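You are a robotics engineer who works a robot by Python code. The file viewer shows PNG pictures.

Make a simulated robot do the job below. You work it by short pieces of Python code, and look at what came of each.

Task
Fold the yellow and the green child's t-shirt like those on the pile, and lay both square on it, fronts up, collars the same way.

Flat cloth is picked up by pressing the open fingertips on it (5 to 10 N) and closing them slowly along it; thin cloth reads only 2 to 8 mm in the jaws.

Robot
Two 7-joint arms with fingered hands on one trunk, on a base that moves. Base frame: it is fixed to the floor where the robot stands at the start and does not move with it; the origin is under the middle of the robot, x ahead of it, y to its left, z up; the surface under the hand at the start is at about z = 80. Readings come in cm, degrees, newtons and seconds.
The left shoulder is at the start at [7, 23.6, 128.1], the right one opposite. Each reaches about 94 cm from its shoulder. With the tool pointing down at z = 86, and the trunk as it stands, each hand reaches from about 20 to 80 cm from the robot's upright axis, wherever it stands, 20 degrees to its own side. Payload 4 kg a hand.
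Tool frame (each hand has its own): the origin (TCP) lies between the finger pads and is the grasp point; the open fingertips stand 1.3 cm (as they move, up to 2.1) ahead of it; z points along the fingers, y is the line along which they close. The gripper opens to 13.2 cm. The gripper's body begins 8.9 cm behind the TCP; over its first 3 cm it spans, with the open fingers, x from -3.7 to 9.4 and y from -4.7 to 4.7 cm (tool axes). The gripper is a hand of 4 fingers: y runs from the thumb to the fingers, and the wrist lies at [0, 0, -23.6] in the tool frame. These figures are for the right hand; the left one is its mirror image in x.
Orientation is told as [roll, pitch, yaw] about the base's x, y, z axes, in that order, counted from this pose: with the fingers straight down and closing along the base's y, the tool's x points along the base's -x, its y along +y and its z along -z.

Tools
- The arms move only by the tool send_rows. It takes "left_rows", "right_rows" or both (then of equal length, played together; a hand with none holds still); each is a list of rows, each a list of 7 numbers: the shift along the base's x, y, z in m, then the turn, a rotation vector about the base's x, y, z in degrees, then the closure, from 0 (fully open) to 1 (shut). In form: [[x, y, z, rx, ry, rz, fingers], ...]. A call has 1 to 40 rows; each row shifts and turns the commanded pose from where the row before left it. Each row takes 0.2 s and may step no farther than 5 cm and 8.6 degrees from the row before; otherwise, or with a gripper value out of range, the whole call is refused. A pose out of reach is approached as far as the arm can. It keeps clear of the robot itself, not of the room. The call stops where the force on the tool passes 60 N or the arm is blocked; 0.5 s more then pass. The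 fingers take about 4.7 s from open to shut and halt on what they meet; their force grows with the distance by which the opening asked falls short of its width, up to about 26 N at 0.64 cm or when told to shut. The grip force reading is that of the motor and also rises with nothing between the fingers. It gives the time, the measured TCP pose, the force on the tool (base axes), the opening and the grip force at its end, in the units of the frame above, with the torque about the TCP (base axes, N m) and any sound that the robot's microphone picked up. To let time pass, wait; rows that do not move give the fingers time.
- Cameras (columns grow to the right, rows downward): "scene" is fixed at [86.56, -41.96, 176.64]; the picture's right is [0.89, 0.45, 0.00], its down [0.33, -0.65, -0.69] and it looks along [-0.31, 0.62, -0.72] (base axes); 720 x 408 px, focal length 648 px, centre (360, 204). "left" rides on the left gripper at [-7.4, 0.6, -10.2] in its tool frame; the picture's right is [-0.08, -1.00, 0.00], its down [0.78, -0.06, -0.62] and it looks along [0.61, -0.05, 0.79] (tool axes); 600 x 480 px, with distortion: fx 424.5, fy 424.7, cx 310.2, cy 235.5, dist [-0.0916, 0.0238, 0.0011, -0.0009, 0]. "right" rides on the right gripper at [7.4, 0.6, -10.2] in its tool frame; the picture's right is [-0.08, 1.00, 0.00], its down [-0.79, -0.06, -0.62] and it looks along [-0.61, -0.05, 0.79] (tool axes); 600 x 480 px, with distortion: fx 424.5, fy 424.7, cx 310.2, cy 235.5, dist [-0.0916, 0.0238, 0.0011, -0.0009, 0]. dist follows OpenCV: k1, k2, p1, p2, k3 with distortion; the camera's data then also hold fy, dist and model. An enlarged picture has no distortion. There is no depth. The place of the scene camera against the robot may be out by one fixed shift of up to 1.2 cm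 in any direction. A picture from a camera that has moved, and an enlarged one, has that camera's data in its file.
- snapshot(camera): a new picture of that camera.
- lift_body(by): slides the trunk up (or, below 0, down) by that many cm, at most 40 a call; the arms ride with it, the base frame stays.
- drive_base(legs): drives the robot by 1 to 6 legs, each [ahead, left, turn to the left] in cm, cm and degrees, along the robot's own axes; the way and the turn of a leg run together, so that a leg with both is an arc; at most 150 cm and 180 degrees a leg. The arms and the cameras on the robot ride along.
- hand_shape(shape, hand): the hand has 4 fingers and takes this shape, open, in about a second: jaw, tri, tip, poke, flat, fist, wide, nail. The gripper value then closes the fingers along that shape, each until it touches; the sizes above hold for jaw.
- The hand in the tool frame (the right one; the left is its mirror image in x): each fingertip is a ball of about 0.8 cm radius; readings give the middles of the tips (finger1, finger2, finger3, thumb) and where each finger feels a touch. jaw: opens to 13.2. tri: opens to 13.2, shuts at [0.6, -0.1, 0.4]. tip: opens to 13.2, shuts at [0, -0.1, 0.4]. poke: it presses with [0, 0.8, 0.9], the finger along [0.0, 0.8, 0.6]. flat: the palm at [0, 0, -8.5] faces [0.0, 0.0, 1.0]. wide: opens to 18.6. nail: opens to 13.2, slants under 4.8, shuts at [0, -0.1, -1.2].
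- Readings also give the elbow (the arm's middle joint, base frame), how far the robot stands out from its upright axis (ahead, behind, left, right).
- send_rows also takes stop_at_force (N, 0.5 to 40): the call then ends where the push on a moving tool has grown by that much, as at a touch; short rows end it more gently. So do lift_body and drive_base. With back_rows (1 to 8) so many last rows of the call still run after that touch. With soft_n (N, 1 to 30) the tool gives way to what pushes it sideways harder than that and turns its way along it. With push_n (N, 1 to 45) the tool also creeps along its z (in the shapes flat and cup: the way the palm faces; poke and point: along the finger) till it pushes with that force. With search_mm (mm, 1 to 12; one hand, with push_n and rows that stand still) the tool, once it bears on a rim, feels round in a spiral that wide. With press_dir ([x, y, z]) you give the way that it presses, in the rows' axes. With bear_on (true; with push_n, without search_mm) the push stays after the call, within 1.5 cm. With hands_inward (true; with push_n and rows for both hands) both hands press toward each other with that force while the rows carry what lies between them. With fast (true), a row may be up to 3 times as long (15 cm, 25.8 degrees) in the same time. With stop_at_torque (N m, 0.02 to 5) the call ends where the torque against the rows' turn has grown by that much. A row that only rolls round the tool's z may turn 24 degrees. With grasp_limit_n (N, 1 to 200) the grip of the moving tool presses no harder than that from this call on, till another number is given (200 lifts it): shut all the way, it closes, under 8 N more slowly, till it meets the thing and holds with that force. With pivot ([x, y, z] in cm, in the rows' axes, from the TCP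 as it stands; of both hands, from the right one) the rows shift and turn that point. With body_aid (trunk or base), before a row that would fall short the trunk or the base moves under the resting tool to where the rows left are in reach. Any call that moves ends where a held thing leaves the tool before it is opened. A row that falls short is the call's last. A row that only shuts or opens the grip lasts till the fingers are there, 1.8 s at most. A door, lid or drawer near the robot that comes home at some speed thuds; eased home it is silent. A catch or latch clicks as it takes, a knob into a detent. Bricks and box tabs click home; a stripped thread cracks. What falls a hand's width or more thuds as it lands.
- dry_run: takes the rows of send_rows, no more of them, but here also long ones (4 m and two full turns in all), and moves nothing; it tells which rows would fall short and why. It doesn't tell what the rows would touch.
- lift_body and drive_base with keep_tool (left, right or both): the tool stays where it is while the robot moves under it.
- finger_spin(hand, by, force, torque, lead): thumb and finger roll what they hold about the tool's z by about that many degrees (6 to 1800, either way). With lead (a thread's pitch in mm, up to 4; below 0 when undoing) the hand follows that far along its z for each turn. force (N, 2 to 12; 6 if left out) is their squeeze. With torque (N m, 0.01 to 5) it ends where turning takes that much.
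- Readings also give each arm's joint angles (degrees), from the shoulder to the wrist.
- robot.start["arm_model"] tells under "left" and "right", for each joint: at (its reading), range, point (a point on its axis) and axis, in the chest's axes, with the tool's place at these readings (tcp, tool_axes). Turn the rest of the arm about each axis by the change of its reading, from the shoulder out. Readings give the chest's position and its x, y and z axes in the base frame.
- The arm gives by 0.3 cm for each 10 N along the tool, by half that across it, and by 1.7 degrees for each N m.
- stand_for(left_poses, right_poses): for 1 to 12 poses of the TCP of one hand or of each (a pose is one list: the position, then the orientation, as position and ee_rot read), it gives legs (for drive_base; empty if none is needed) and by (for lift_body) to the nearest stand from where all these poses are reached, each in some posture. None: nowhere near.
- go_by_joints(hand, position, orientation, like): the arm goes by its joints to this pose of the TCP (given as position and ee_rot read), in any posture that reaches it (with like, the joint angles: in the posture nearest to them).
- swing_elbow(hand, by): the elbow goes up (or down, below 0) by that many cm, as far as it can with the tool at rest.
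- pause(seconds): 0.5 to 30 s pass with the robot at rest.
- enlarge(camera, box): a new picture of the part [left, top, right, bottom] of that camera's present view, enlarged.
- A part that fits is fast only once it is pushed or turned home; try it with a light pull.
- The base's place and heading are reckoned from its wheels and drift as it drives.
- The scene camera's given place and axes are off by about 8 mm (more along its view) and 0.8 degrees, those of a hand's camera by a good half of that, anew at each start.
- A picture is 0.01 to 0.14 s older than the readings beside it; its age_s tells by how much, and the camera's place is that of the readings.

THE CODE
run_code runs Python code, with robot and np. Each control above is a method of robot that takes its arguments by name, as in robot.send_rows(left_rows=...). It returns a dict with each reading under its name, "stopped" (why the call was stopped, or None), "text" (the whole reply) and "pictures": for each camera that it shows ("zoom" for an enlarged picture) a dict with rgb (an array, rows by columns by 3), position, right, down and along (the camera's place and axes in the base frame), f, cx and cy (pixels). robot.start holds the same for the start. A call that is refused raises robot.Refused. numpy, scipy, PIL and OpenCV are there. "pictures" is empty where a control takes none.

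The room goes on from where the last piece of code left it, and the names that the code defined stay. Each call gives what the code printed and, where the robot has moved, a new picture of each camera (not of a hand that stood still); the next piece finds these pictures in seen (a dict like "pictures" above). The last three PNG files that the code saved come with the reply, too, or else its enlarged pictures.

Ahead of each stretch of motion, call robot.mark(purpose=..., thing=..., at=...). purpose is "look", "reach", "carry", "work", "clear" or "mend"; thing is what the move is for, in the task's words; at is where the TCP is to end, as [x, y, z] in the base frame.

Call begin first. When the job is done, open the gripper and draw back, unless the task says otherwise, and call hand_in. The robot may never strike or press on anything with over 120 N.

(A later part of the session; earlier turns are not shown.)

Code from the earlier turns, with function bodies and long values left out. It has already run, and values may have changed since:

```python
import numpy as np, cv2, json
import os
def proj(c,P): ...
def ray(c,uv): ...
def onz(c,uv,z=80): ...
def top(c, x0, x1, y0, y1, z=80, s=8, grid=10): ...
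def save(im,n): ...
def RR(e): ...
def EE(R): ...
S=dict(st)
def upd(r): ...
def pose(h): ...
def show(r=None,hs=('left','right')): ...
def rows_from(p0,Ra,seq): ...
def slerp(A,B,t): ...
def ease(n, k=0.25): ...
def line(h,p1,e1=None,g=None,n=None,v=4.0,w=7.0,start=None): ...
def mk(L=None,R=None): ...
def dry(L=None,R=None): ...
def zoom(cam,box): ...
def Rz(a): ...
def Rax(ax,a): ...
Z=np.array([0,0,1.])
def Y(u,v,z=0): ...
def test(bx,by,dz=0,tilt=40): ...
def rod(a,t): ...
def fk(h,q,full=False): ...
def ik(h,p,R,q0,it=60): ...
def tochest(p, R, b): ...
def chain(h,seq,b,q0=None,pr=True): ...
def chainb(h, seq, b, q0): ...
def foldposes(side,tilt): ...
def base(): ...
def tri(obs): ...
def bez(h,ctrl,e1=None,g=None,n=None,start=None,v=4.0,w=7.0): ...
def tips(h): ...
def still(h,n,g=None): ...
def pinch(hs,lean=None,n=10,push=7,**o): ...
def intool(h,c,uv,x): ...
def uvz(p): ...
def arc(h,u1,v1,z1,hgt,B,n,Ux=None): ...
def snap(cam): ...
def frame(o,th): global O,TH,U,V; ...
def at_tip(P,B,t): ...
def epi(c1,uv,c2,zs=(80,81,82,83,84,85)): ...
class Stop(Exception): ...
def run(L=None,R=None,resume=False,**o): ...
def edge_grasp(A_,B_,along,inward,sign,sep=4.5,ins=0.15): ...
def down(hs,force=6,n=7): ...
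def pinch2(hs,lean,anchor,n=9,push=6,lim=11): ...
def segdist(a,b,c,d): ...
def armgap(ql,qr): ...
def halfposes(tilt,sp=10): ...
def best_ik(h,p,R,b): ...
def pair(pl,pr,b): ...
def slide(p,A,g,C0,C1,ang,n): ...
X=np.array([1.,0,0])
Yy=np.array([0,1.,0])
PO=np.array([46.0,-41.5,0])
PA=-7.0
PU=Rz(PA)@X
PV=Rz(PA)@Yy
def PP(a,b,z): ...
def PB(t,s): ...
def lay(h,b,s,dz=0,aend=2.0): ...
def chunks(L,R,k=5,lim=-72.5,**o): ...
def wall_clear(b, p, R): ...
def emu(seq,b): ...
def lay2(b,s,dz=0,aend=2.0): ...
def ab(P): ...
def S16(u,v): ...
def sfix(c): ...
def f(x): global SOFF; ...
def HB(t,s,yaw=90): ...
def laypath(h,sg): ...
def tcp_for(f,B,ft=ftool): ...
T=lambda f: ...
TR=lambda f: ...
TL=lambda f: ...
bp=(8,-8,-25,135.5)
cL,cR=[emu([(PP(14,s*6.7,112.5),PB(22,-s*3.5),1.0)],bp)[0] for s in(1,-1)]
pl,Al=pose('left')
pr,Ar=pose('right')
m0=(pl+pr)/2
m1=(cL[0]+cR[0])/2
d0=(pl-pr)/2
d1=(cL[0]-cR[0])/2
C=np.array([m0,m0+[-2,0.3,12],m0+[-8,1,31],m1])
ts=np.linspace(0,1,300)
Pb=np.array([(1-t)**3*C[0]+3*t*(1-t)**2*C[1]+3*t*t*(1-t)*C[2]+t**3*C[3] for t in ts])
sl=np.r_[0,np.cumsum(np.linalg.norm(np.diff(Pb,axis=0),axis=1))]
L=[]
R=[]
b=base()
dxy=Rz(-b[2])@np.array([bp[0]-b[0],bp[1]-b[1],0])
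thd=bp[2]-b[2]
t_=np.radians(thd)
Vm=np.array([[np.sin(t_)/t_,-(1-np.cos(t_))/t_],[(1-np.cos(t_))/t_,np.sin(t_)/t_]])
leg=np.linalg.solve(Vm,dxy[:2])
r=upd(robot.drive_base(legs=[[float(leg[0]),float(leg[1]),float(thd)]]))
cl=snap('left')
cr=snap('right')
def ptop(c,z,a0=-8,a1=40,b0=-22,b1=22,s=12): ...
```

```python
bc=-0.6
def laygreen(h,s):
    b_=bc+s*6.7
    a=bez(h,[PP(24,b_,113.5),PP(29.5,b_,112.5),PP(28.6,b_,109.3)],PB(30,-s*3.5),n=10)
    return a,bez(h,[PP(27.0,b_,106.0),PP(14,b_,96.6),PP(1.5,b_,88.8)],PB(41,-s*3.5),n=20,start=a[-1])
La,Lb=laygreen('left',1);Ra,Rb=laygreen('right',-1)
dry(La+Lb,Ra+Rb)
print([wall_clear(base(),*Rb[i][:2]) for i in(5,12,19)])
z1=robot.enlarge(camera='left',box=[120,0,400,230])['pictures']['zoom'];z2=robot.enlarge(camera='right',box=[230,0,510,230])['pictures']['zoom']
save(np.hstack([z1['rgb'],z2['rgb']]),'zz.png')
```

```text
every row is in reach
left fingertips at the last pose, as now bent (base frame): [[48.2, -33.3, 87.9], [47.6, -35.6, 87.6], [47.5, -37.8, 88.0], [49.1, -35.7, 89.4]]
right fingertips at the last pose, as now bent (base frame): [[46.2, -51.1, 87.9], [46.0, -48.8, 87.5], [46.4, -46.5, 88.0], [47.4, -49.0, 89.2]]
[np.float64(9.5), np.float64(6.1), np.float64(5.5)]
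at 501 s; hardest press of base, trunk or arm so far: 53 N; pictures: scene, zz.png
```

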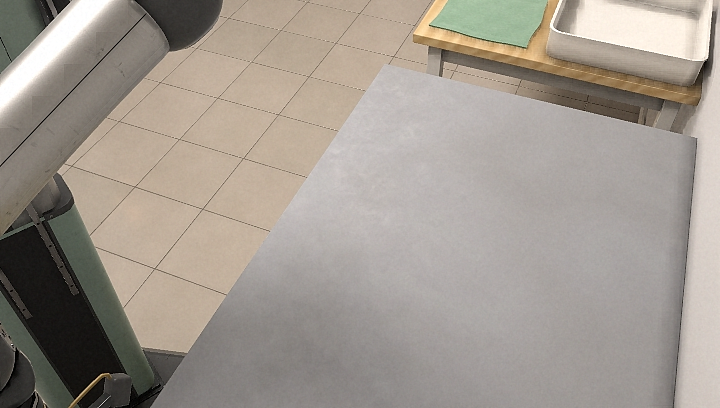

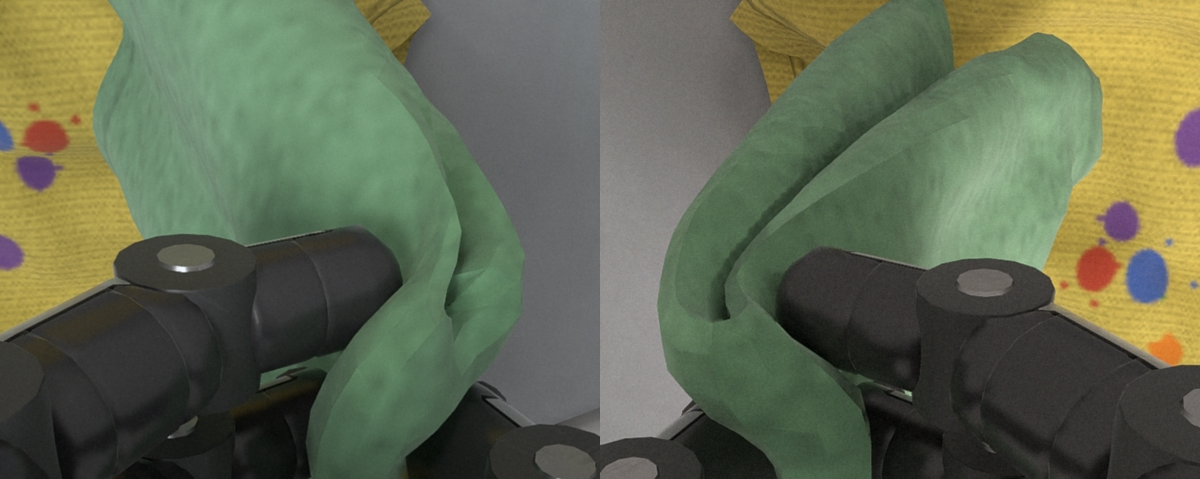

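```python
r=run(La+Lb,Ra+Rb,resume=True);show(r)
print(ab(pose('left')[0]),ab(pose('right')[0]))
cl=snap('left');cr=snap('right')
save(np.hstack([ptop(cl,87.5),ptop(cr,87.5)]),'t.png')
```

```text
left p [48.25, -35.52, 88.79] e [-41.0, 2.8, 80.7] F [0.9, 0.1, 0.5] w 0.99 gf 13.7 q [83.8, -22.5, -127.8, 86.3, -80.6, -37.0, 46.5] elb [45.29, -17.02, 130.29]
right p [46.56, -48.82, 88.84] e [-40.8, -2.4, 85.3] F [1.1, -0.5, 1.7] w 0.75 gf 14.2 q [75.0, 59.4, -121.4, 116.9, -5.2, -36.6, -84.4] elb [8.8, -66.11, 128.8]
t 507.4 base [7.76, -7.95, -25.6] chest [8.14, -8.37, 135.53]
[[1.5, 6.2, 88.8]] [[1.4, -7.2, 88.8]]
at 508 s; hardest press of base, trunk or arm so far: 53 N; pictures: scene, right, left, t.png
```

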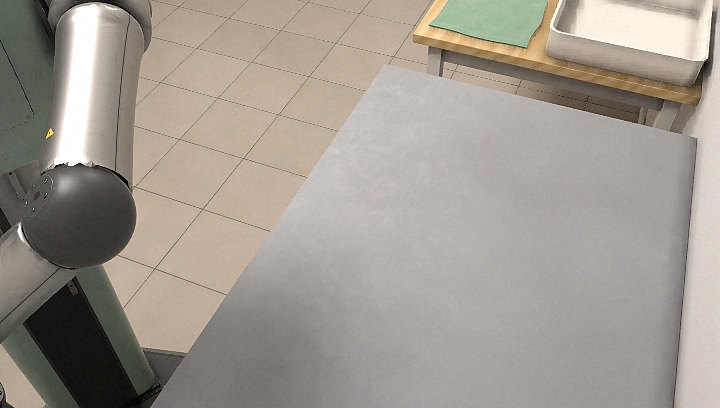

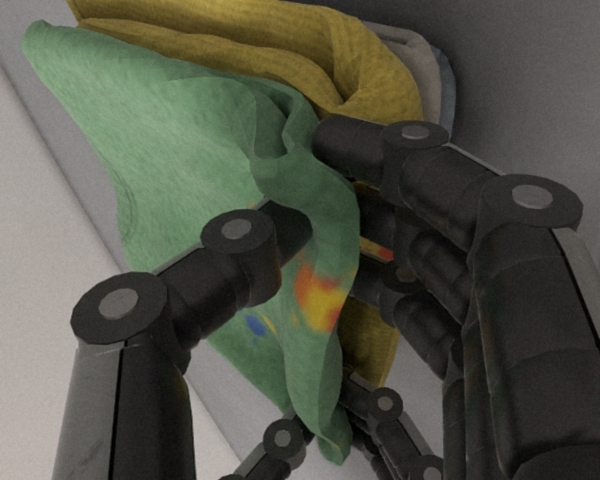

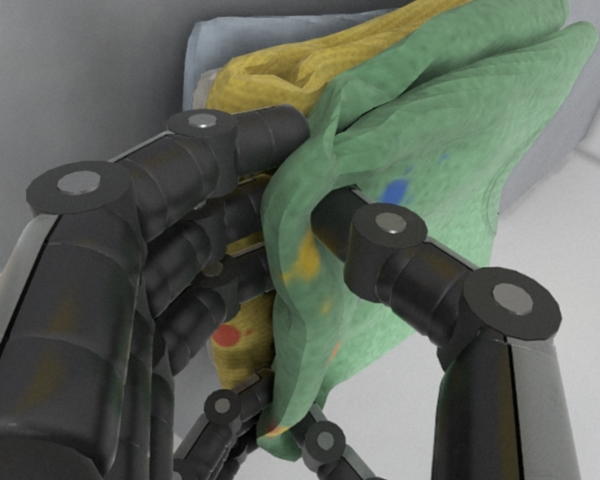

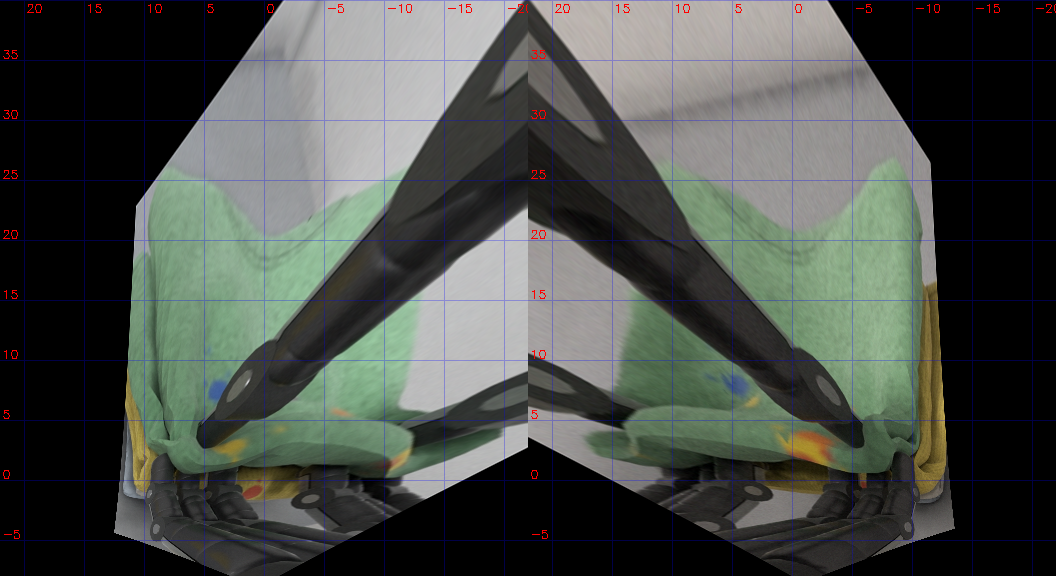

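```python
def rel(h,s):
    b_=bc+s*6.7
    q=line(h,PP(1.0,b_,89.4),PB(38,-s*3.5),g=0.74,n=6)
    q+=line(h,PP(-2.6,b_,90.4),PB(30,-s*3.5),start=q[-1],n=5)
    q+=bez(h,[PP(-3,b_+s*1,97),PP(11,bc+s*13,103)],PB(5,0),g=0.3,start=q[-1],n=13)
    return q
L=rel('left',1);R=rel('right',-1)
r=dry(L,R)
wc=[wall_clear(base(),*R[i][:2]) for i in(5,10,14,18,23)];print(wc)
```

```text
every row is in reach
left fingertips at the last pose, as now bent (base frame): [[58.0, -28.3, 102.7], [57.2, -30.5, 102.4], [57.3, -32.8, 102.5], [59.4, -30.8, 103.0]]
right fingertips at the last pose, as now bent (base frame): [[54.4, -58.6, 102.5], [54.1, -56.3, 102.2], [54.7, -54.0, 102.5], [56.2, -56.5, 102.8]]
[np.float64(5.3), np.float64(5.1), np.float64(5.1), np.float64(6.3), np.float64(10.0)]
at 511 s; hardest press of base, trunk or arm so far: 53 N; pictures: scene
```

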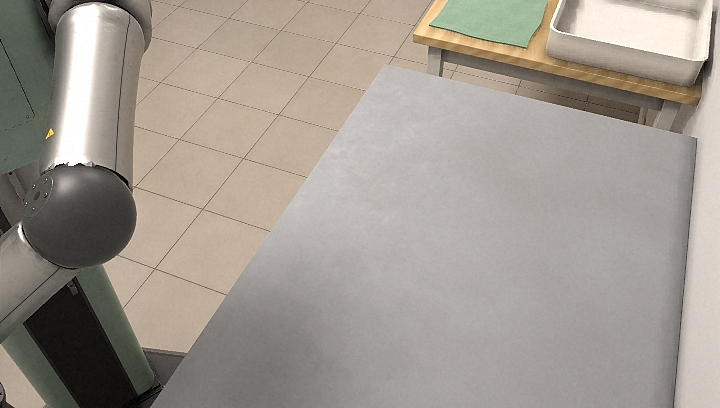

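```python
robot.mark(purpose='clear',thing='green t-shirt on the pile',at=list(R[-1][0]))
r=run(L,R,resume=True);show(r)
cl=snap('left');cr=snap('right')
save(np.hstack([ptop(cl,87.5),ptop(cr,87.5)]),'t.png')
```

```text
left p [58.41, -30.59, 103.04] e [-4.7, -0.2, 82.8] F [-0.2, 0.3, 0.3] w 8.5 gf 0.1 q [103.9, 7.6, -112.2, 87.6, -71.1, 9.7, 7.9] elb [55.8, -2.81, 142.81]
right p [55.34, -56.33, 103.01] e [-5.3, -0.4, 83.2] F [0.3, -0.1, 0.7] w 8.5 gf 0.1 q [101.0, 32.8, -111.5, 79.3, -71.3, 9.6, -61.6] elb [24.39, -60.1, 140.28]
t 516.8 base [7.76, -7.94, -25.6] chest [8.31, -8.31, 135.53]
at 517 s; hardest press of base, trunk or arm so far: 53 N; pictures: scene, right, left, t.png
```

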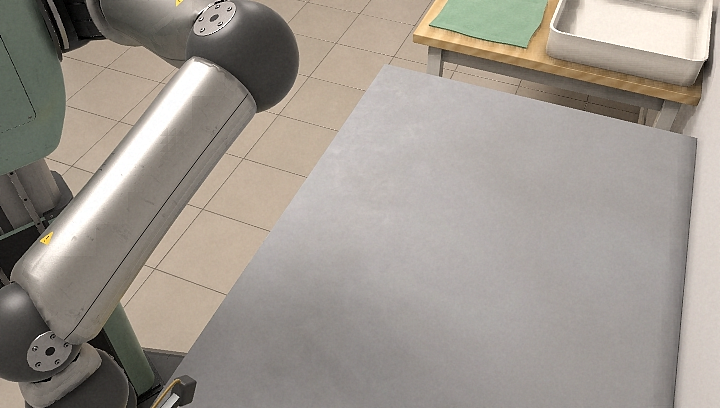

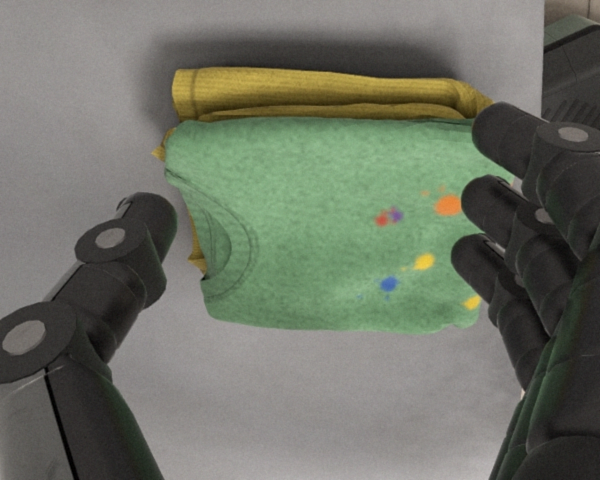

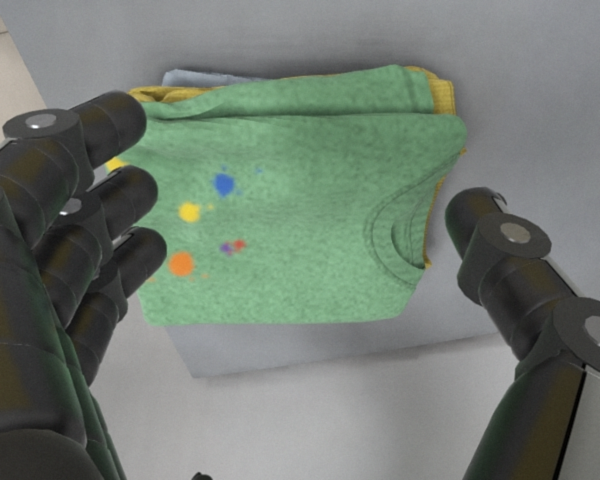

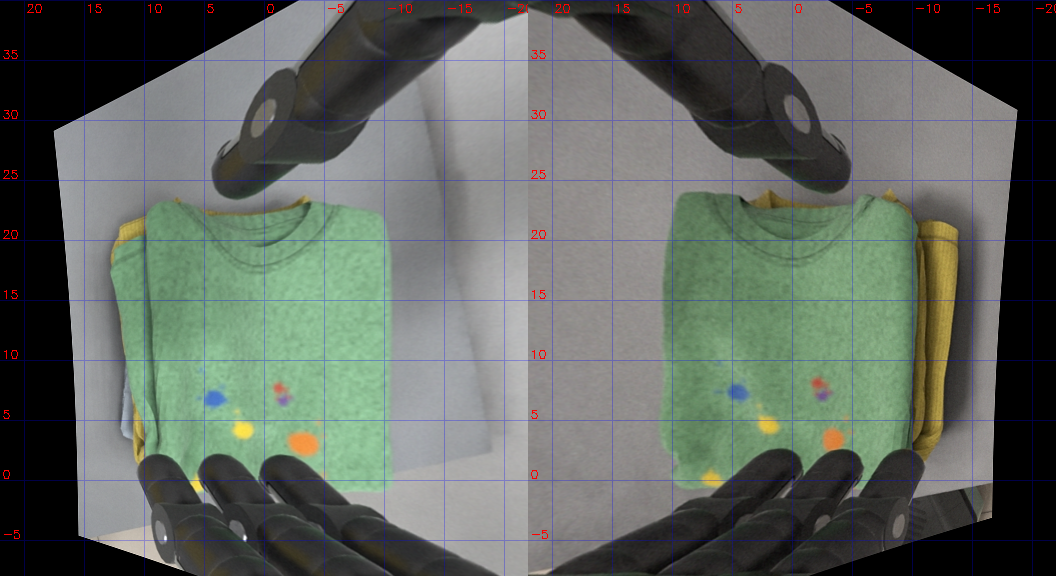

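```python
zl=robot.enlarge(camera='left',box=[100,20,490,340])['pictures']['zoom'];zr=robot.enlarge(camera='right',box=[130,20,530,345])['pictures']['zoom']
save(zl['rgb'],'l.png');save(zr['rgb'],'r.png')
zl2=robot.enlarge(camera='left',box=[330,30,490,160])['pictures']['zoom'];zr2=robot.enlarge(camera='right',box=[140,40,300,170])['pictures']['zoom']
save(np.hstack([zl2['rgb'],zr2['rgb']]),'zz.png')
for nm,ul,ur in(('blue',(224,184),(389,284)),('yellow',(189,212),(424,261)),('orange',(181,264),(448,205)),('red',(239,244),(382,219)),('neck',(387,232),(231,249))):
    P,e=tri([(cl,ul),(cr,ur)]);print(nm,ab(P),e)
for zz in(83,84,85,86,87):
    print(zz,'Lblue',ab(onz(cl,[(170,70),(250,78)],zz)),'Lgreen',ab(onz(cl,[(397,65),(300,80),(220,92)],zz)),'Lyel',ab(onz(cl,[(420,68),(453,82),(140,87)],zz)))
    print(zz,'Ryel',ab(onz(cr,[(180,69),(300,70),(440,78)],zz)))
```

```text
blue [[7.1, 4.3, 87.8]] [array([ 3.3, -0.1]), array([2.8, 0.3])]
yellow [[4.4, 1.9, 87.6]] [array([ 3. , -0.3]), array([2.7, 0.4])]
orange [[3.2, -3.3, 87.4]] [array([ 2.2, -0.3]), array([2.5, 0.3])]
red [[7.8, -1.7, 86.9]] [array([ 2.3, -0.1]), array([2.5, 0.1])]
neck [[19.5, 0.3, 87.9]] [array([5.5, 1.4]), array([ 5.5, -1.2])]
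83 Lblue [[3.1, 10.5, 83.0], [8.5, 10.1, 83.0]] Lgreen [[18.9, 11.6, 83.0], [12.0, 10.1, 83.0], [6.4, 9.1, 83.0]] Lyel [[20.6, 11.5, 83.0], [23.4, 10.6, 83.0], [0.8, 9.3, 83.0]]
83 Ryel [[22.6, -12.5, 83.0], [13.8, -11.9, 83.0], [4.1, -11.0, 83.0]]
84 Lblue [[3.3, 10.8, 84.0], [8.6, 10.5, 84.0]] Lgreen [[18.6, 11.9, 84.0], [12.0, 10.5, 84.0], [6.5, 9.4, 84.0]] Lyel [[20.2, 11.8, 84.0], [22.9, 10.9, 84.0], [1.1, 9.6, 84.0]]
84 Ryel [[22.1, -12.8, 84.0], [13.7, -12.2, 84.0], [4.3, -11.4, 84.0]]
85 Lblue [[3.5, 11.1, 85.0], [8.6, 10.8, 85.0]] Lgreen [[18.3, 12.1, 85.0], [11.9, 10.8, 85.0], [6.6, 9.8, 85.0]] Lyel [[19.9, 12.0, 85.0], [22.5, 11.2, 85.0], [1.4, 10.0, 85.0]]
85 Ryel [[21.7, -13.1, 85.0], [13.5, -12.5, 85.0], [4.5, -11.7, 85.0]]
86 Lblue [[3.7, 11.4, 86.0], [8.6, 11.1, 86.0]] Lgreen [[18.0, 12.4, 86.0], [11.8, 11.1, 86.0], [6.7, 10.1, 86.0]] Lyel [[19.5, 12.3, 86.0], [22.0, 11.5, 86.0], [1.7, 10.3, 86.0]]
86 Ryel [[21.3, -13.4, 86.0], [13.4, -12.8, 86.0], [4.6, -12.0, 86.0]]
87 Lblue [[3.9, 11.7, 87.0], [8.7, 11.4, 87.0]] Lgreen [[17.6, 12.7, 87.0], [11.7, 11.4, 87.0], [6.8, 10.5, 87.0]] Lyel [[19.1, 12.6, 87.0], [21.5, 11.8, 87.0], [2.0, 10.7, 87.0]]
87 Ryel [[20.8, -13.6, 87.0], [13.3, -13.2, 87.0], [4.8, -12.4, 87.0]]
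at 517 s; hardest press of base, trunk or arm so far: 53 N; pictures: l.png, r.png, zz.png
```

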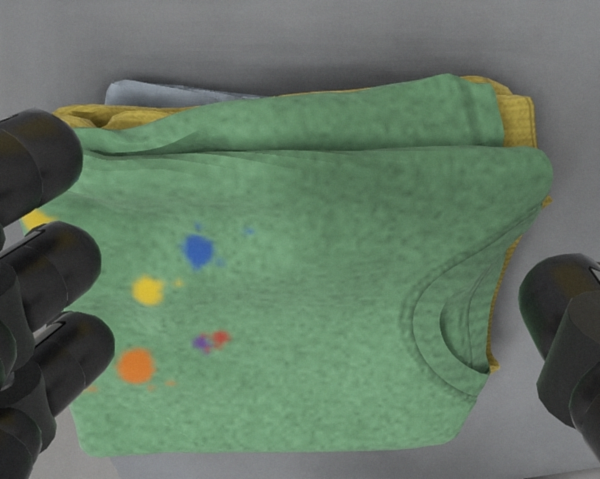

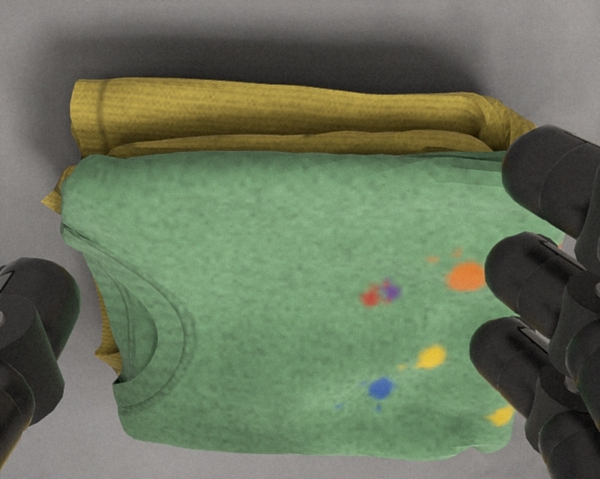

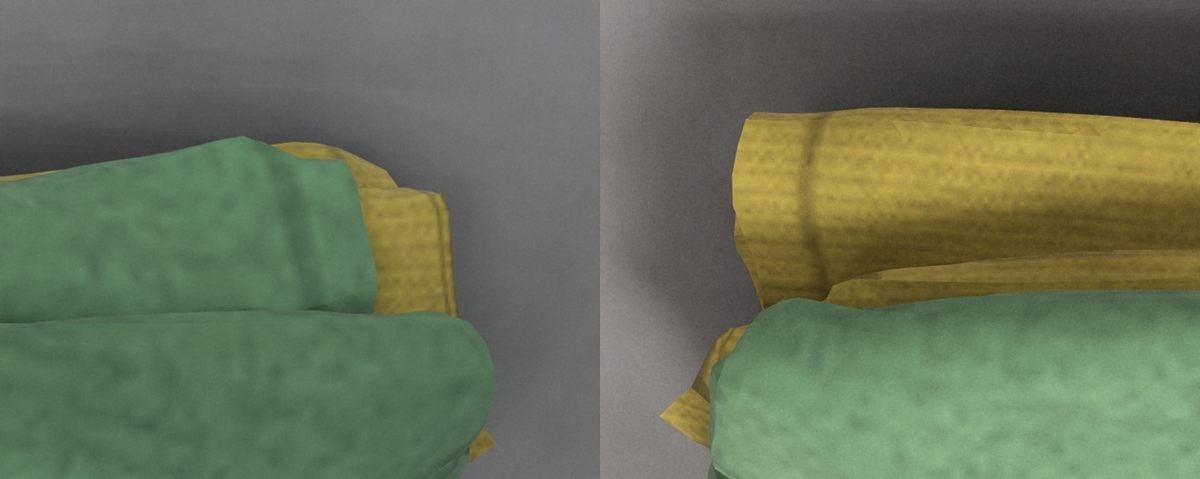

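```python
print('table right edge',onz(cl,[(193,378),(340,356),(490,335)],80).round(1))
def PBs(s,dy,sp): return Rz(PA)@Rax(X,-s*sp)@RR([0,0,90-s*dy])
BLs=PBs(1,15,9);BRs=PBs(-1,15,9)
gq=0.5;yy=(13.2*(1-gq)+1.6)/2
for nm,B,sx,p in(('L',BLs,1,PP(15.0,11.85,83.1)),('R',BRs,-1,PP(16.5,-12.85,83.0))):
    print(nm,'finger',ab(p+B@[2.3*sx,yy,0.5]),'thumb',ab(p+B@[0,-yy,0.4]),'thumb knuckle',ab(p+B@[0,-6.8,-3.5]),'cam',(p+B@[-9.4*sx,0,-11]).round(1))
L=bez('left',[PP(14,16,97),PP(15,15.4,90),PP(15.0,15.3,83.1)],BLs,g=gq,n=11)
R=bez('right',[PP(15.5,-15.6,97),PP(16.5,-15.4,90),PP(16.5,-15.3,83.0)],BRs,g=gq,n=11)
L2=line('left',PP(15.0,11.85,83.1),start=L[-1],n=7);R2=line('right',PP(16.5,-12.85,83.0),start=R[-1],n=7)
dry(L+L2,R+R2);print([wall_clear(base(),*R[i][:2]) for i in(3,7,10)],(R[-1][0]+BRs@[9.4,0,-11]).round(1))
```

```text
table right edge [[ 42.6 -71.6  80. ]
 [ 62.3 -69.9  80. ]
 [ 82.4 -69.   80. ]]
L finger [[10.4, 10.6, 82.8]] thumb [[19.0, 10.7, 82.9]] thumb knuckle [[21.6, 10.7, 86.8]] cam [ 66.  -21.3  92.5]
R finger [[11.9, -11.6, 82.7]] thumb [[20.5, -11.7, 82.8]] thumb knuckle [[23.1, -11.7, 86.7]] cam [ 61.9 -67.2  92.4]
right hand would fall short: row 10, 11 (row 10: joint 3 at its end (1 is at the shoulder); short by 0.4 cm and 0.0 degrees; another posture of the arm reaches the last pose; with body_aid the robot looks for a place from which the rows are in reach)
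left fingertips at the last pose, as now bent (base frame): [[58.3, -27.6, 81.9], [57.4, -29.7, 82.2], [56.6, -31.8, 82.6], [67.4, -33.6, 82.9]]
right fingertips at the last pose, as now bent (base frame): [[55.9, -59.2, 81.8], [55.6, -57.0, 82.2], [55.2, -54.7, 82.5], [66.1, -55.6, 82.8]]
[np.float64(12.9), np.float64(20.8), 99] [ 61.6 -69.6  92.4]
at 517 s; hardest press of base, trunk or arm so far: 53 N; pictures: scene
```

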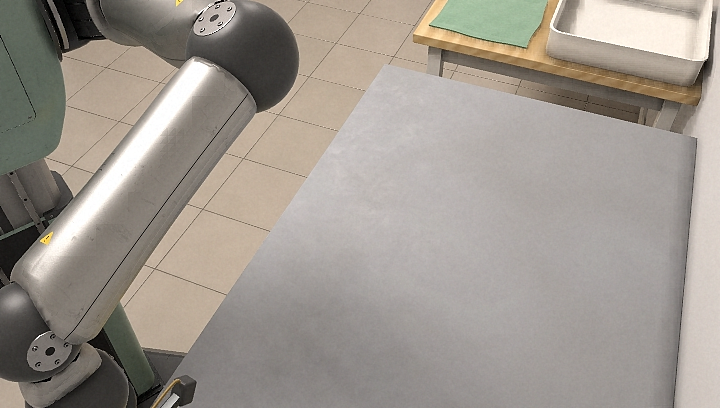

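```python
robot.mark(purpose='reach',thing='sides of the pile, to square the shirts',at=list(PP(16.5,-15.1,83.0)))
BRs=PBs(-1,15,7)
r=upd(robot.lift_body(by=-6));show(r)
L=bez('left',[PP(15,15.6,93),PP(15.0,15.3,83.1)],BLs,g=gq,n=9)
R=bez('right',[PP(16.5,-15.3,93),PP(16.5,-15.1,83.0)],BRs,g=gq,n=9)
L2=line('left',PP(15.0,11.85,83.1),start=L[-1],n=7);R2=line('right',PP(16.5,-12.85,83.0),start=R[-1],n=7)
r=dry(L+L2,R+R2);wc=[wall_clear(base(),*R[i][:2]) for i in(2,5,8)];print(wc)
if 'every row' in r['text'] and min(wc)>3:
    r=run(L,R);show(r);print(ab(tips('left')),ab(tips('right')))
    cl=snap('left');cr=snap('right');save(np.hstack([ptop(cl,84,0,30,0,20,20),ptop(cr,83,0,30,-20,0,20)]),'t.png')
```

```text
left p [58.38, -30.55, 97.11] e [-4.9, -0.2, 82.7] F [-0.5, 0.2, 0.2] w 9.21 gf 0.1 q [104.3, 7.5, -112.9, 87.8, -70.4, 10.0, 8.2] elb [55.7, -2.9, 137.11]
right p [55.29, -56.31, 97.14] e [-5.4, -0.3, 83.2] F [0.2, -0.1, 0.7] w 9.18 gf 0.0 q [101.6, 32.6, -112.7, 79.6, -70.5, 10.0, -61.1] elb [24.5, -60.0, 134.7]
t 518.2 base [7.76, -7.95, -25.6] chest [8.27, -8.29, 129.68]
every row is in reach
left fingertips at the last pose, as now bent (base frame): [[58.2, -27.6, 81.8], [57.4, -29.8, 82.2], [56.5, -31.8, 82.6], [67.5, -33.7, 82.8]]
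right fingertips at the last pose, as now bent (base frame): [[55.8, -59.2, 81.8], [55.5, -57.0, 82.2], [55.2, -54.7, 82.4], [66.4, -55.5, 82.6]]
[np.float64(12.3), np.float64(17.0), np.float64(21.3)]
left p [62.78, -28.25, 83.02] e [-2.3, 8.7, 68.3] F [0.1, 0.2, 0.4] w 6.66 gf 0.1 q [91.0, 14.4, -122.3, 79.2, -49.4, 7.0, -18.6] elb [57.91, 1.0, 128.51]
right p [60.56, -58.63, 82.87] e [-1.4, -6.7, 97.6] F [0.2, -0.2, 0.5] w 6.56 gf 0.0 q [82.6, 6.8, -133.3, 25.5, -58.0, 41.2, -90.8] elb [34.11, -48.6, 122.9]
t 521.1 base [7.76, -7.95, -25.6] chest [8.34, -8.26, 129.57]
[[11.6, 18.3, 82.0], [11.1, 16.1, 82.4], [10.6, 13.9, 82.7], [19.2, 14.1, 82.8]] [[13.3, -18.4, 82.1], [12.7, -16.2, 82.4], [12.0, -14.0, 82.5], [20.7, -14.1, 82.5]]
at 521 s; hardest press of base, trunk or arm so far: 53 N; pictures: scene, right, left, t.png
```

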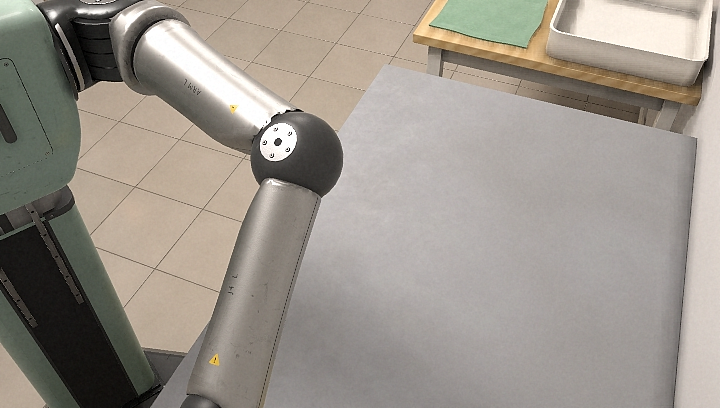

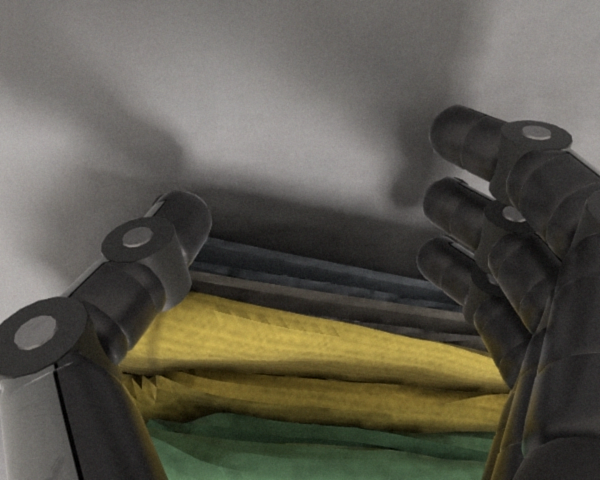

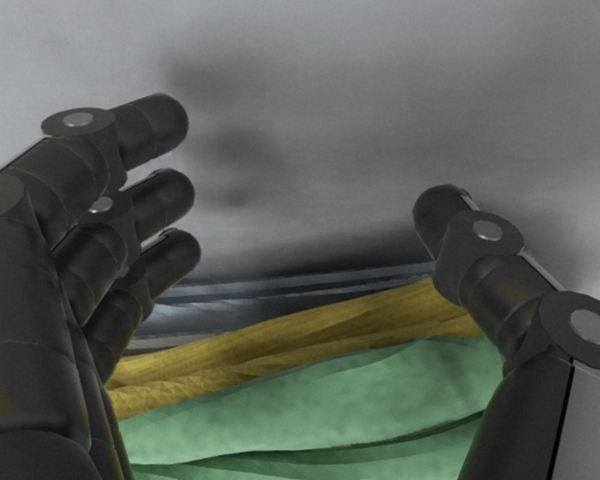

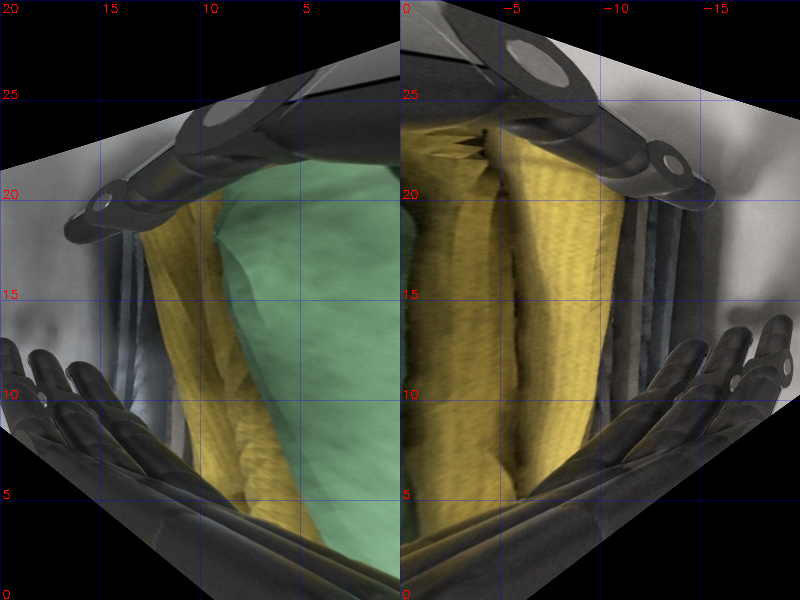

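```python
BL2=PBs(1,2,2)
L=line('left',PP(24.2,16.6,83.3),BL2,n=6);R=line('right',PP(15.8,-15.1,83.8),n=6)
L+=line('left',PP(24.2,12.9,83.3),start=L[-1],n=9);R+=line('right',PP(15.8,-12.75,83.8),start=R[-1],n=9)
r=dry(L,R)
if 'every row' in r['text']:
    robot.mark(purpose='work',thing='shirts on the pile: pat their sides square',at=list(L[-1][0]))
    r=run(L,R);show(r);print(ab(tips('left')),ab(tips('right')))
    cl=snap('left');cr=snap('right')
```

```text
every row is in reach
left fingertips at the last pose, as now bent (base frame): [[67.9, -28.7, 82.7], [67.6, -31.0, 82.8], [67.2, -33.2, 82.8], [75.9, -32.3, 82.9]]
right fingertips at the last pose, as now bent (base frame): [[56.5, -58.8, 82.9], [56.2, -56.5, 83.2], [55.8, -54.3, 83.4], [64.4, -55.4, 83.5]]
left p [71.76, -31.55, 83.21] e [-0.2, 2.0, 80.1] F [0.8, 7.1, -0.3] w 6.66 gf 0.0 q [85.3, -6.2, -131.2, 34.6, -57.6, 29.6, -22.7] elb [52.4, -9.82, 124.68]
right p [59.97, -56.44, 83.85] e [-1.5, -6.5, 97.2] F [-0.6, -6.9, -0.2] w 6.43 gf 0.0 q [85.7, 12.9, -123.2, 39.4, -61.4, 29.0, -88.5] elb [32.7, -51.6, 125.32]
t 524.7 base [7.76, -7.94, -25.6] chest [8.38, -8.29, 129.57]
[[20.4, 15.5, 82.6], [20.2, 13.2, 82.7], [20.1, 11.0, 82.8], [28.6, 12.9, 82.8]] [[12.4, -16.2, 83.1], [11.8, -14.1, 83.3], [11.1, -11.8, 83.5], [19.7, -12.1, 83.7]]
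at 525 s; hardest press of base, trunk or arm so far: 53 N; pictures: scene, right, left
```

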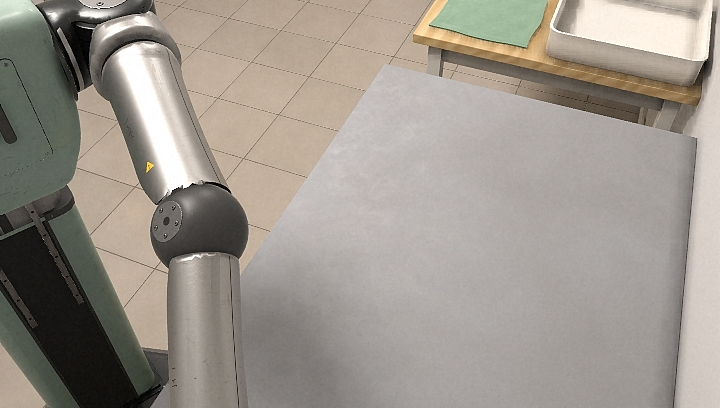

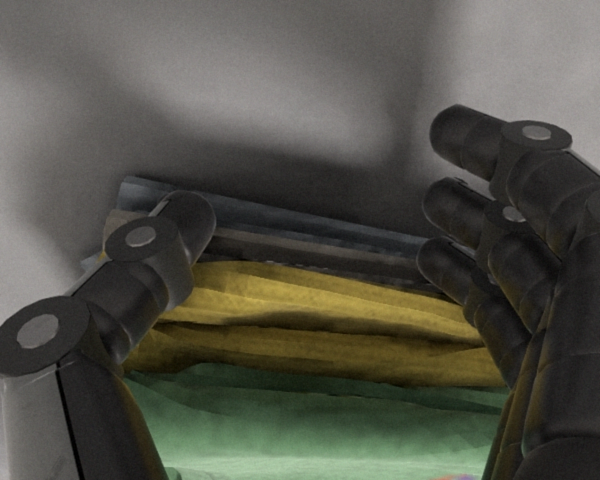

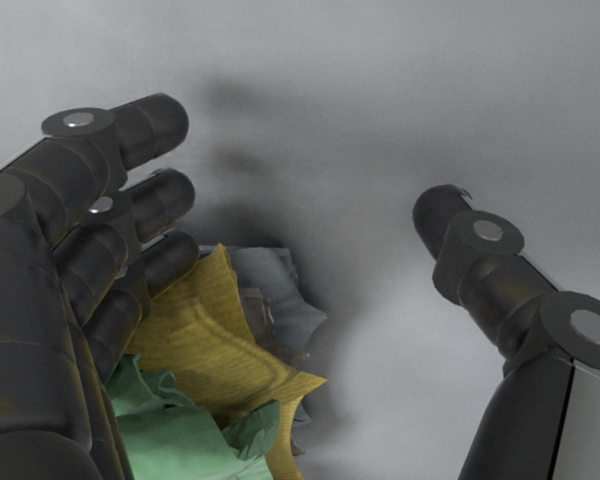

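```python
robot.mark(purpose='clear',thing='the pile',at=list(PP(12,-13,104)))
L=line('left',PP(24.2,16.2,83.8),n=4);R=line('right',PP(15.8,-14.8,84.2),n=4)
L+=bez('left',[PP(23,17,96),PP(12,12.5,104)],PB(4,0),g=0.0,start=L[-1],n=12);R+=bez('right',[PP(15.8,-15,96),PP(12,-13,104)],PB(4,0),g=0.0,start=R[-1],n=12)
r=dry(L,R);wc=[wall_clear(base(),*R[i][:2]) for i in(3,9,15)];print(wc)
if 'every row' in r['text'] and min(wc)>3:
    r=run(L,R,resume=True);show(r)
    cl=snap('left');cr=snap('right');save(np.hstack([ptop(cl,87.5),ptop(cr,87.5)]),'t.png')
    zl=robot.enlarge(camera='left',box=[100,20,490,340])['pictures']['zoom'];zr=robot.enlarge(camera='right',box=[130,20,530,345])['pictures']['zoom']
    save(np.hstack([zl['rgb'],zr['rgb']]),'zz.png')
```

```text
every row is in reach
left fingertips at the last pose, as now bent (base frame): [[55.5, -27.9, 103.3], [55.2, -30.2, 103.3], [55.0, -32.4, 103.3], [63.6, -31.1, 104.0]]
right fingertips at the last pose, as now bent (base frame): [[52.3, -57.3, 103.1], [52.6, -55.0, 103.2], [52.7, -52.7, 103.1], [60.7, -55.9, 103.8]]
[np.float64(20.3), np.float64(13.8), np.float64(11.0)]
left p [59.31, -30.6, 103.99] e [-4.0, 0.1, 83.6] F [-0.3, 0.2, -0.1] w 13.19 gf 0.0 q [113.2, 7.7, -113.5, 87.6, -71.2, 19.5, 8.1] elb [54.39, -2.08, 142.19]
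right p [56.53, -55.38, 104.01] e [-4.1, -0.1, 84.0] F [0.1, -0.1, 0.6] w 13.16 gf 0.0 q [110.6, 28.1, -116.7, 77.2, -73.8, 19.2, -60.9] elb [25.5, -57.89, 139.61]
t 530.0 base [7.76, -7.95, -25.6] chest [8.32, -8.26, 129.66]
at 530 s; hardest press of base, trunk or arm so far: 53 N; pictures: scene, right, left, t.png, zz.png
```

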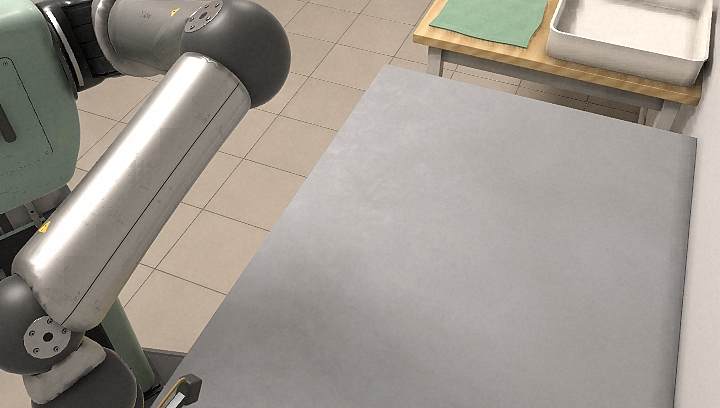

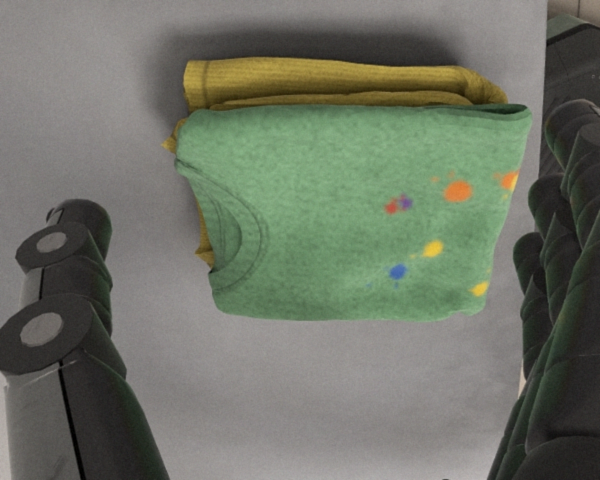

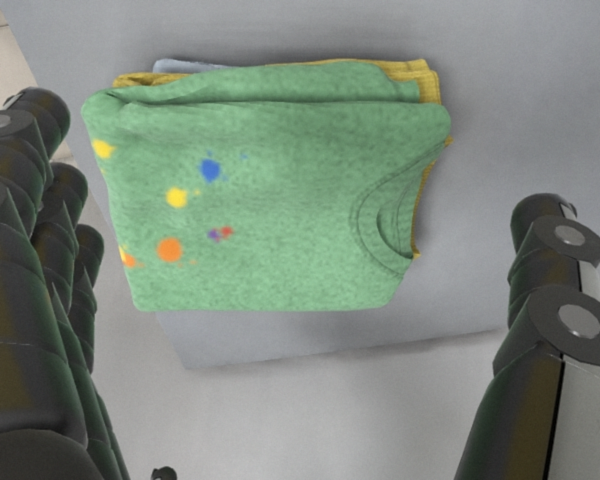

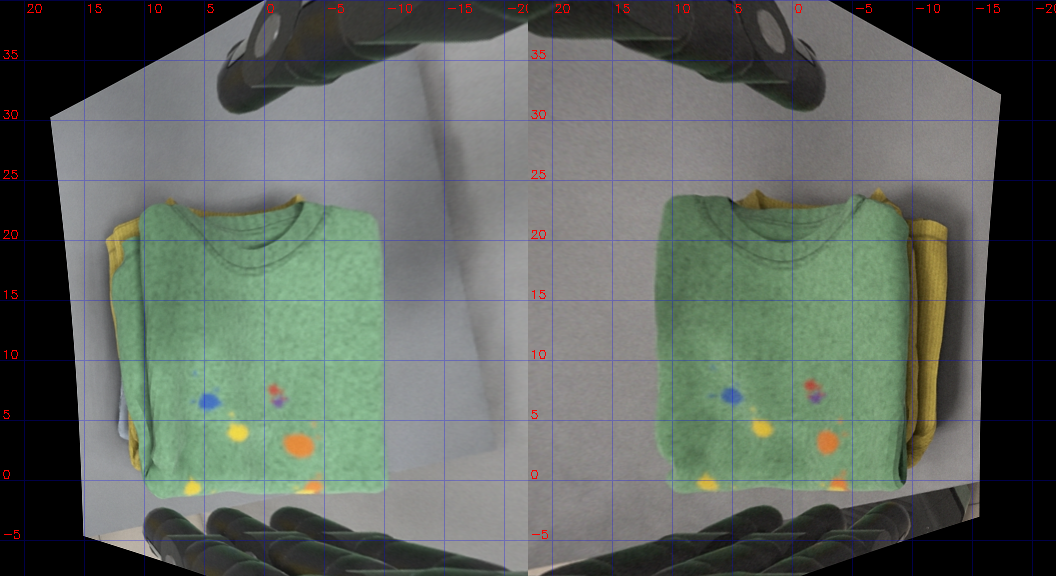

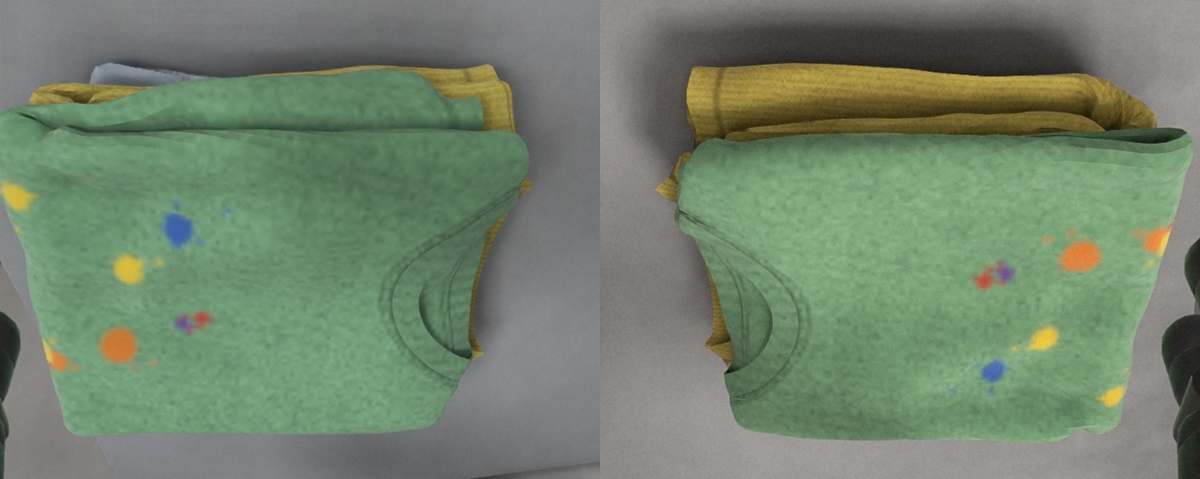

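```python
def camat(c,h,p,e):
    p0,A0=pose(h);A=RR(e);M=A@A0.T;d=dict(c)
    d['position']=np.array(p)+M@(np.array(c['position'])-p0)
    for k in('right','down','along'): d[k]=M@np.array(c[k])
    return d
pL=camat(cl,'left',[71.76,-31.55,83.21],[-0.2,2.0,80.1]);pR=camat(cr,'right',[59.97,-56.44,83.85],[-1.5,-6.5,97.2])
rL=camat(cl,'left',[48.25,-35.52,88.79],[-41,2.8,80.7]);rR=camat(cr,'right',[46.56,-48.82,88.84],[-40.8,-2.4,85.3])
print('blue far-left',ab(onz(pL,(289,248),80.3)),'collar',ab(onz(pL,(328,318),80.6)),'grey far-left',ab(onz(pL,(262,290),82.3)),'yellow collar',ab(onz(pL,(328,379),84.8)))
print('blue far-right',ab(onz(pR,[(125,178),(430,232)],80.3)),'grey far-right',ab(onz(pR,[(108,212)],82.3)))
print('blue near-left',ab(onz(rL,[(197,20),(183,100),(395,9)],80.5)),'grey',ab(onz(rL,[(200,72)],82.5)))
print('blue near-right',ab(onz(rR,[(450,62),(452,120)],80.5)),'grey',ab(onz(rR,[(425,35),(441,90)],82.5)))
print('blue near-left tri',[ (ab(P),e) for P,e in [tri([(rL,(197,20)),(cl,(158,60))])]])
print('green',ab(onz(cl,[(82,103),(100,90),(451,120),(437,103)],87.2)),ab(onz(cr,[(531,110),(192,111),(176,150)],87.2)))
print('green hem L',ab(onz(cl,[(365,61),(290,65),(200,73)],85.6)),'yellow L',ab(onz(cl,[(425,59),(330,60)],83.2)),ab(onz(cl,[(118,76)],84.5)),'yellow R',ab(onz(cr,[(186,61),(320,60),(460,66)],84.1)))
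```

```text
blue far-left [[23.5, 9.4, 80.3]] collar [[25.3, 5.3, 80.6]] grey far-left [[22.6, 9.0, 82.3]] yellow collar [[25.1, 7.1, 84.8]]
blue far-right [[22.6, -10.8, 80.3], [10.2, -10.2, 80.3]] grey far-right [[22.5, -10.8, 82.3]]
blue near-left [[2.6, 9.8, 80.5], [1.7, 6.8, 80.5], [14.2, 9.1, 80.5]] grey [[1.5, 8.6, 82.5]]
blue near-right [[1.4, -9.3, 80.5], [1.0, -7.1, 80.5]] grey [[1.5, -10.8, 82.5], [0.8, -9.1, 82.5]]
blue near-left tri [([[2.2, 10.1, 81.2]], [array([-0.7, -3.8]), array([0.1, 1.7])])]
green [[-1.4, 9.1, 87.2], [-0.1, 10.0, 87.2], [23.1, 9.2, 87.2], [21.8, 10.4, 87.2]] [[-0.8, -9.0, 87.2], [21.6, -9.5, 87.2], [23.5, -6.6, 87.2]]
green hem L [[16.8, 12.3, 85.6], [11.9, 11.7, 85.6], [6.0, 10.8, 85.6]] yellow L [[21.7, 12.2, 83.2], [14.8, 11.5, 83.2]] [[0.2, 10.0, 84.5]] yellow R [[22.5, -12.0, 84.1], [13.0, -11.6, 84.1], [3.4, -10.9, 84.1]]
at 530 s; hardest press of base, trunk or arm so far: 53 N; pictures: none, as the robot has not moved
```

```python
for nm,ul,ur in(('yellow@fold',(102,149),(480,289)),('orange@fold',(128,259),(509,180)),('orange',(170,249),(458,191)),('yellow',(177,197),(433,248))):
    P,e=tri([(cl,ul),(cr,ur)]);print(nm,ab(P),e)
gq=0.35;yy=(13.2*(1-gq)+1.6)/2
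BLs=Rz(PA)@Rax(Yy,2)@Rax(X,-9)@RR([0,0,90-8.7]);tl_=np.array([0,-yy-0.1,0.4])
l0=PP(15.3,14.2,85.9)-BLs@tl_;l1=PP(18.3,10.95,85.9)-BLs@tl_
BRs=PB(17,0);fr_=np.array([0,7.4,0.5])
r0=PP(-2.8,-1.2,86.8)-BRs@fr_;r1=PP(0.55,-3.0,86.8)-BRs@fr_
print('L finger',ab(l0+BLs@[2.3,yy,.5]),ab(l1+BLs@[2.3,yy,.5]),'R thumb',ab(r0+BRs@[0,-7.6,.4]),ab(r0),ab(l1))
L=bez('left',[l0+[0,0.8,11],l0],BLs,g=gq,n=10);R=bez('right',[r0+[-0.5,0,9],r0],BRs,n=10)
L2=line('left',l1,start=L[-1],n=9);R2=line('right',r1,start=R[-1],n=9)
dry(L+L2,R+R2);print([wall_clear(base(),*R[i][:2]) for i in(3,6,9)],pair(L2[-1][:2],R2[-1][:2],base())[:3])
```

```text
yellow@fold [[-0.1, 6.4, 88.3]] [array([ 2.6, -0.4]), array([2. , 0.5])]
orange@fold [[-0.4, -3.9, 87.6]] [array([ 1.2, -0.3]), array([1.4, 0.3])]
orange [[3.0, -2.9, 87.4]] [array([ 1. , -0.2]), array([1.1, 0.2])]
yellow [[4.2, 2.4, 87.6]] [array([ 2. , -0.2]), array([1.8, 0.3])]
L finger [[4.8, 13.5, 86.3]] [[7.8, 10.2, 86.3]] R thumb [[11.5, -1.2, 91.3]] [[4.1, -1.2, 89.4]] [[13.2, 11.8, 86.4]]
every row is in reach
left fingertips at the last pose, as now bent (base frame): [[53.9, -27.3, 85.6], [53.3, -29.5, 86.0], [52.7, -31.7, 86.4], [67.8, -33.5, 85.9]]
right fingertips at the last pose, as now bent (base frame): [[45.9, -46.8, 86.7], [46.2, -44.5, 86.7], [46.5, -42.3, 86.7], [60.3, -46.4, 91.3]]
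[np.float64(9.0), np.float64(8.6), np.float64(8.6)] (23, 24, 21)
at 530 s; hardest press of base, trunk or arm so far: 53 N; pictures: scene
```

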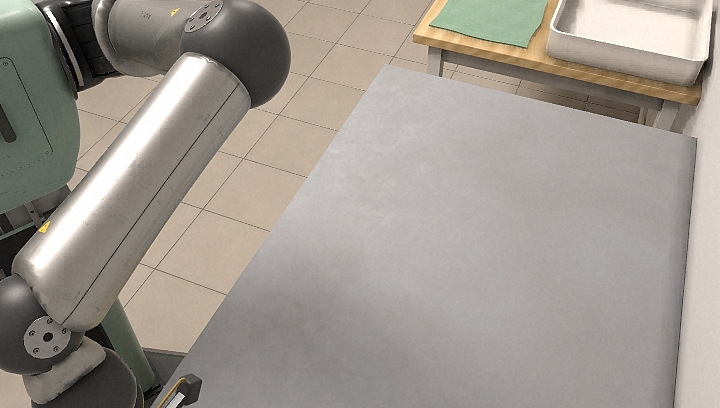

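```python
r0=PP(-2.8,-1.2,87.0)-BRs@fr_;r1=PP(0.55,-3.0,87.0)-BRs@fr_
R=bez('right',[r0+[-0.5,0,9],r0],BRs,n=10)
robot.mark(purpose='reach',thing='green t-shirt on the pile, to square it',at=list(r0))
r=run(L,R);show(r);print(ab(tips('left')),ab(tips('right')))
```

```text
left p [57.89, -27.75, 86.41] e [0.6, 9.0, 74.6] F [-0.2, 0.3, 0.3] w 8.57 gf 0.1 q [95.4, 16.4, -120.8, 90.7, -51.6, 6.1, -5.0] elb [58.21, 2.08, 131.1]
right p [49.95, -43.27, 89.59] e [-16.9, 0.0, 82.6] F [0.5, -0.6, 0.9] w 13.16 gf 0.2 q [96.2, 35.3, -116.6, 111.4, -56.9, -17.6, -35.6] elb [23.4, -61.17, 131.4]
t 533.1 base [7.76, -7.95, -25.6] chest [8.28, -8.25, 129.5]
[[5.4, 18.1, 85.6], [5.0, 15.8, 86.0], [4.7, 13.6, 86.3], [15.4, 14.2, 85.9]] [[-2.9, -3.6, 86.9], [-2.9, -1.2, 87.0], [-2.8, 1.1, 87.0], [11.6, -1.3, 91.6]]
at 533 s; hardest press of base, trunk or arm so far: 53 N; pictures: scene, right, left
```

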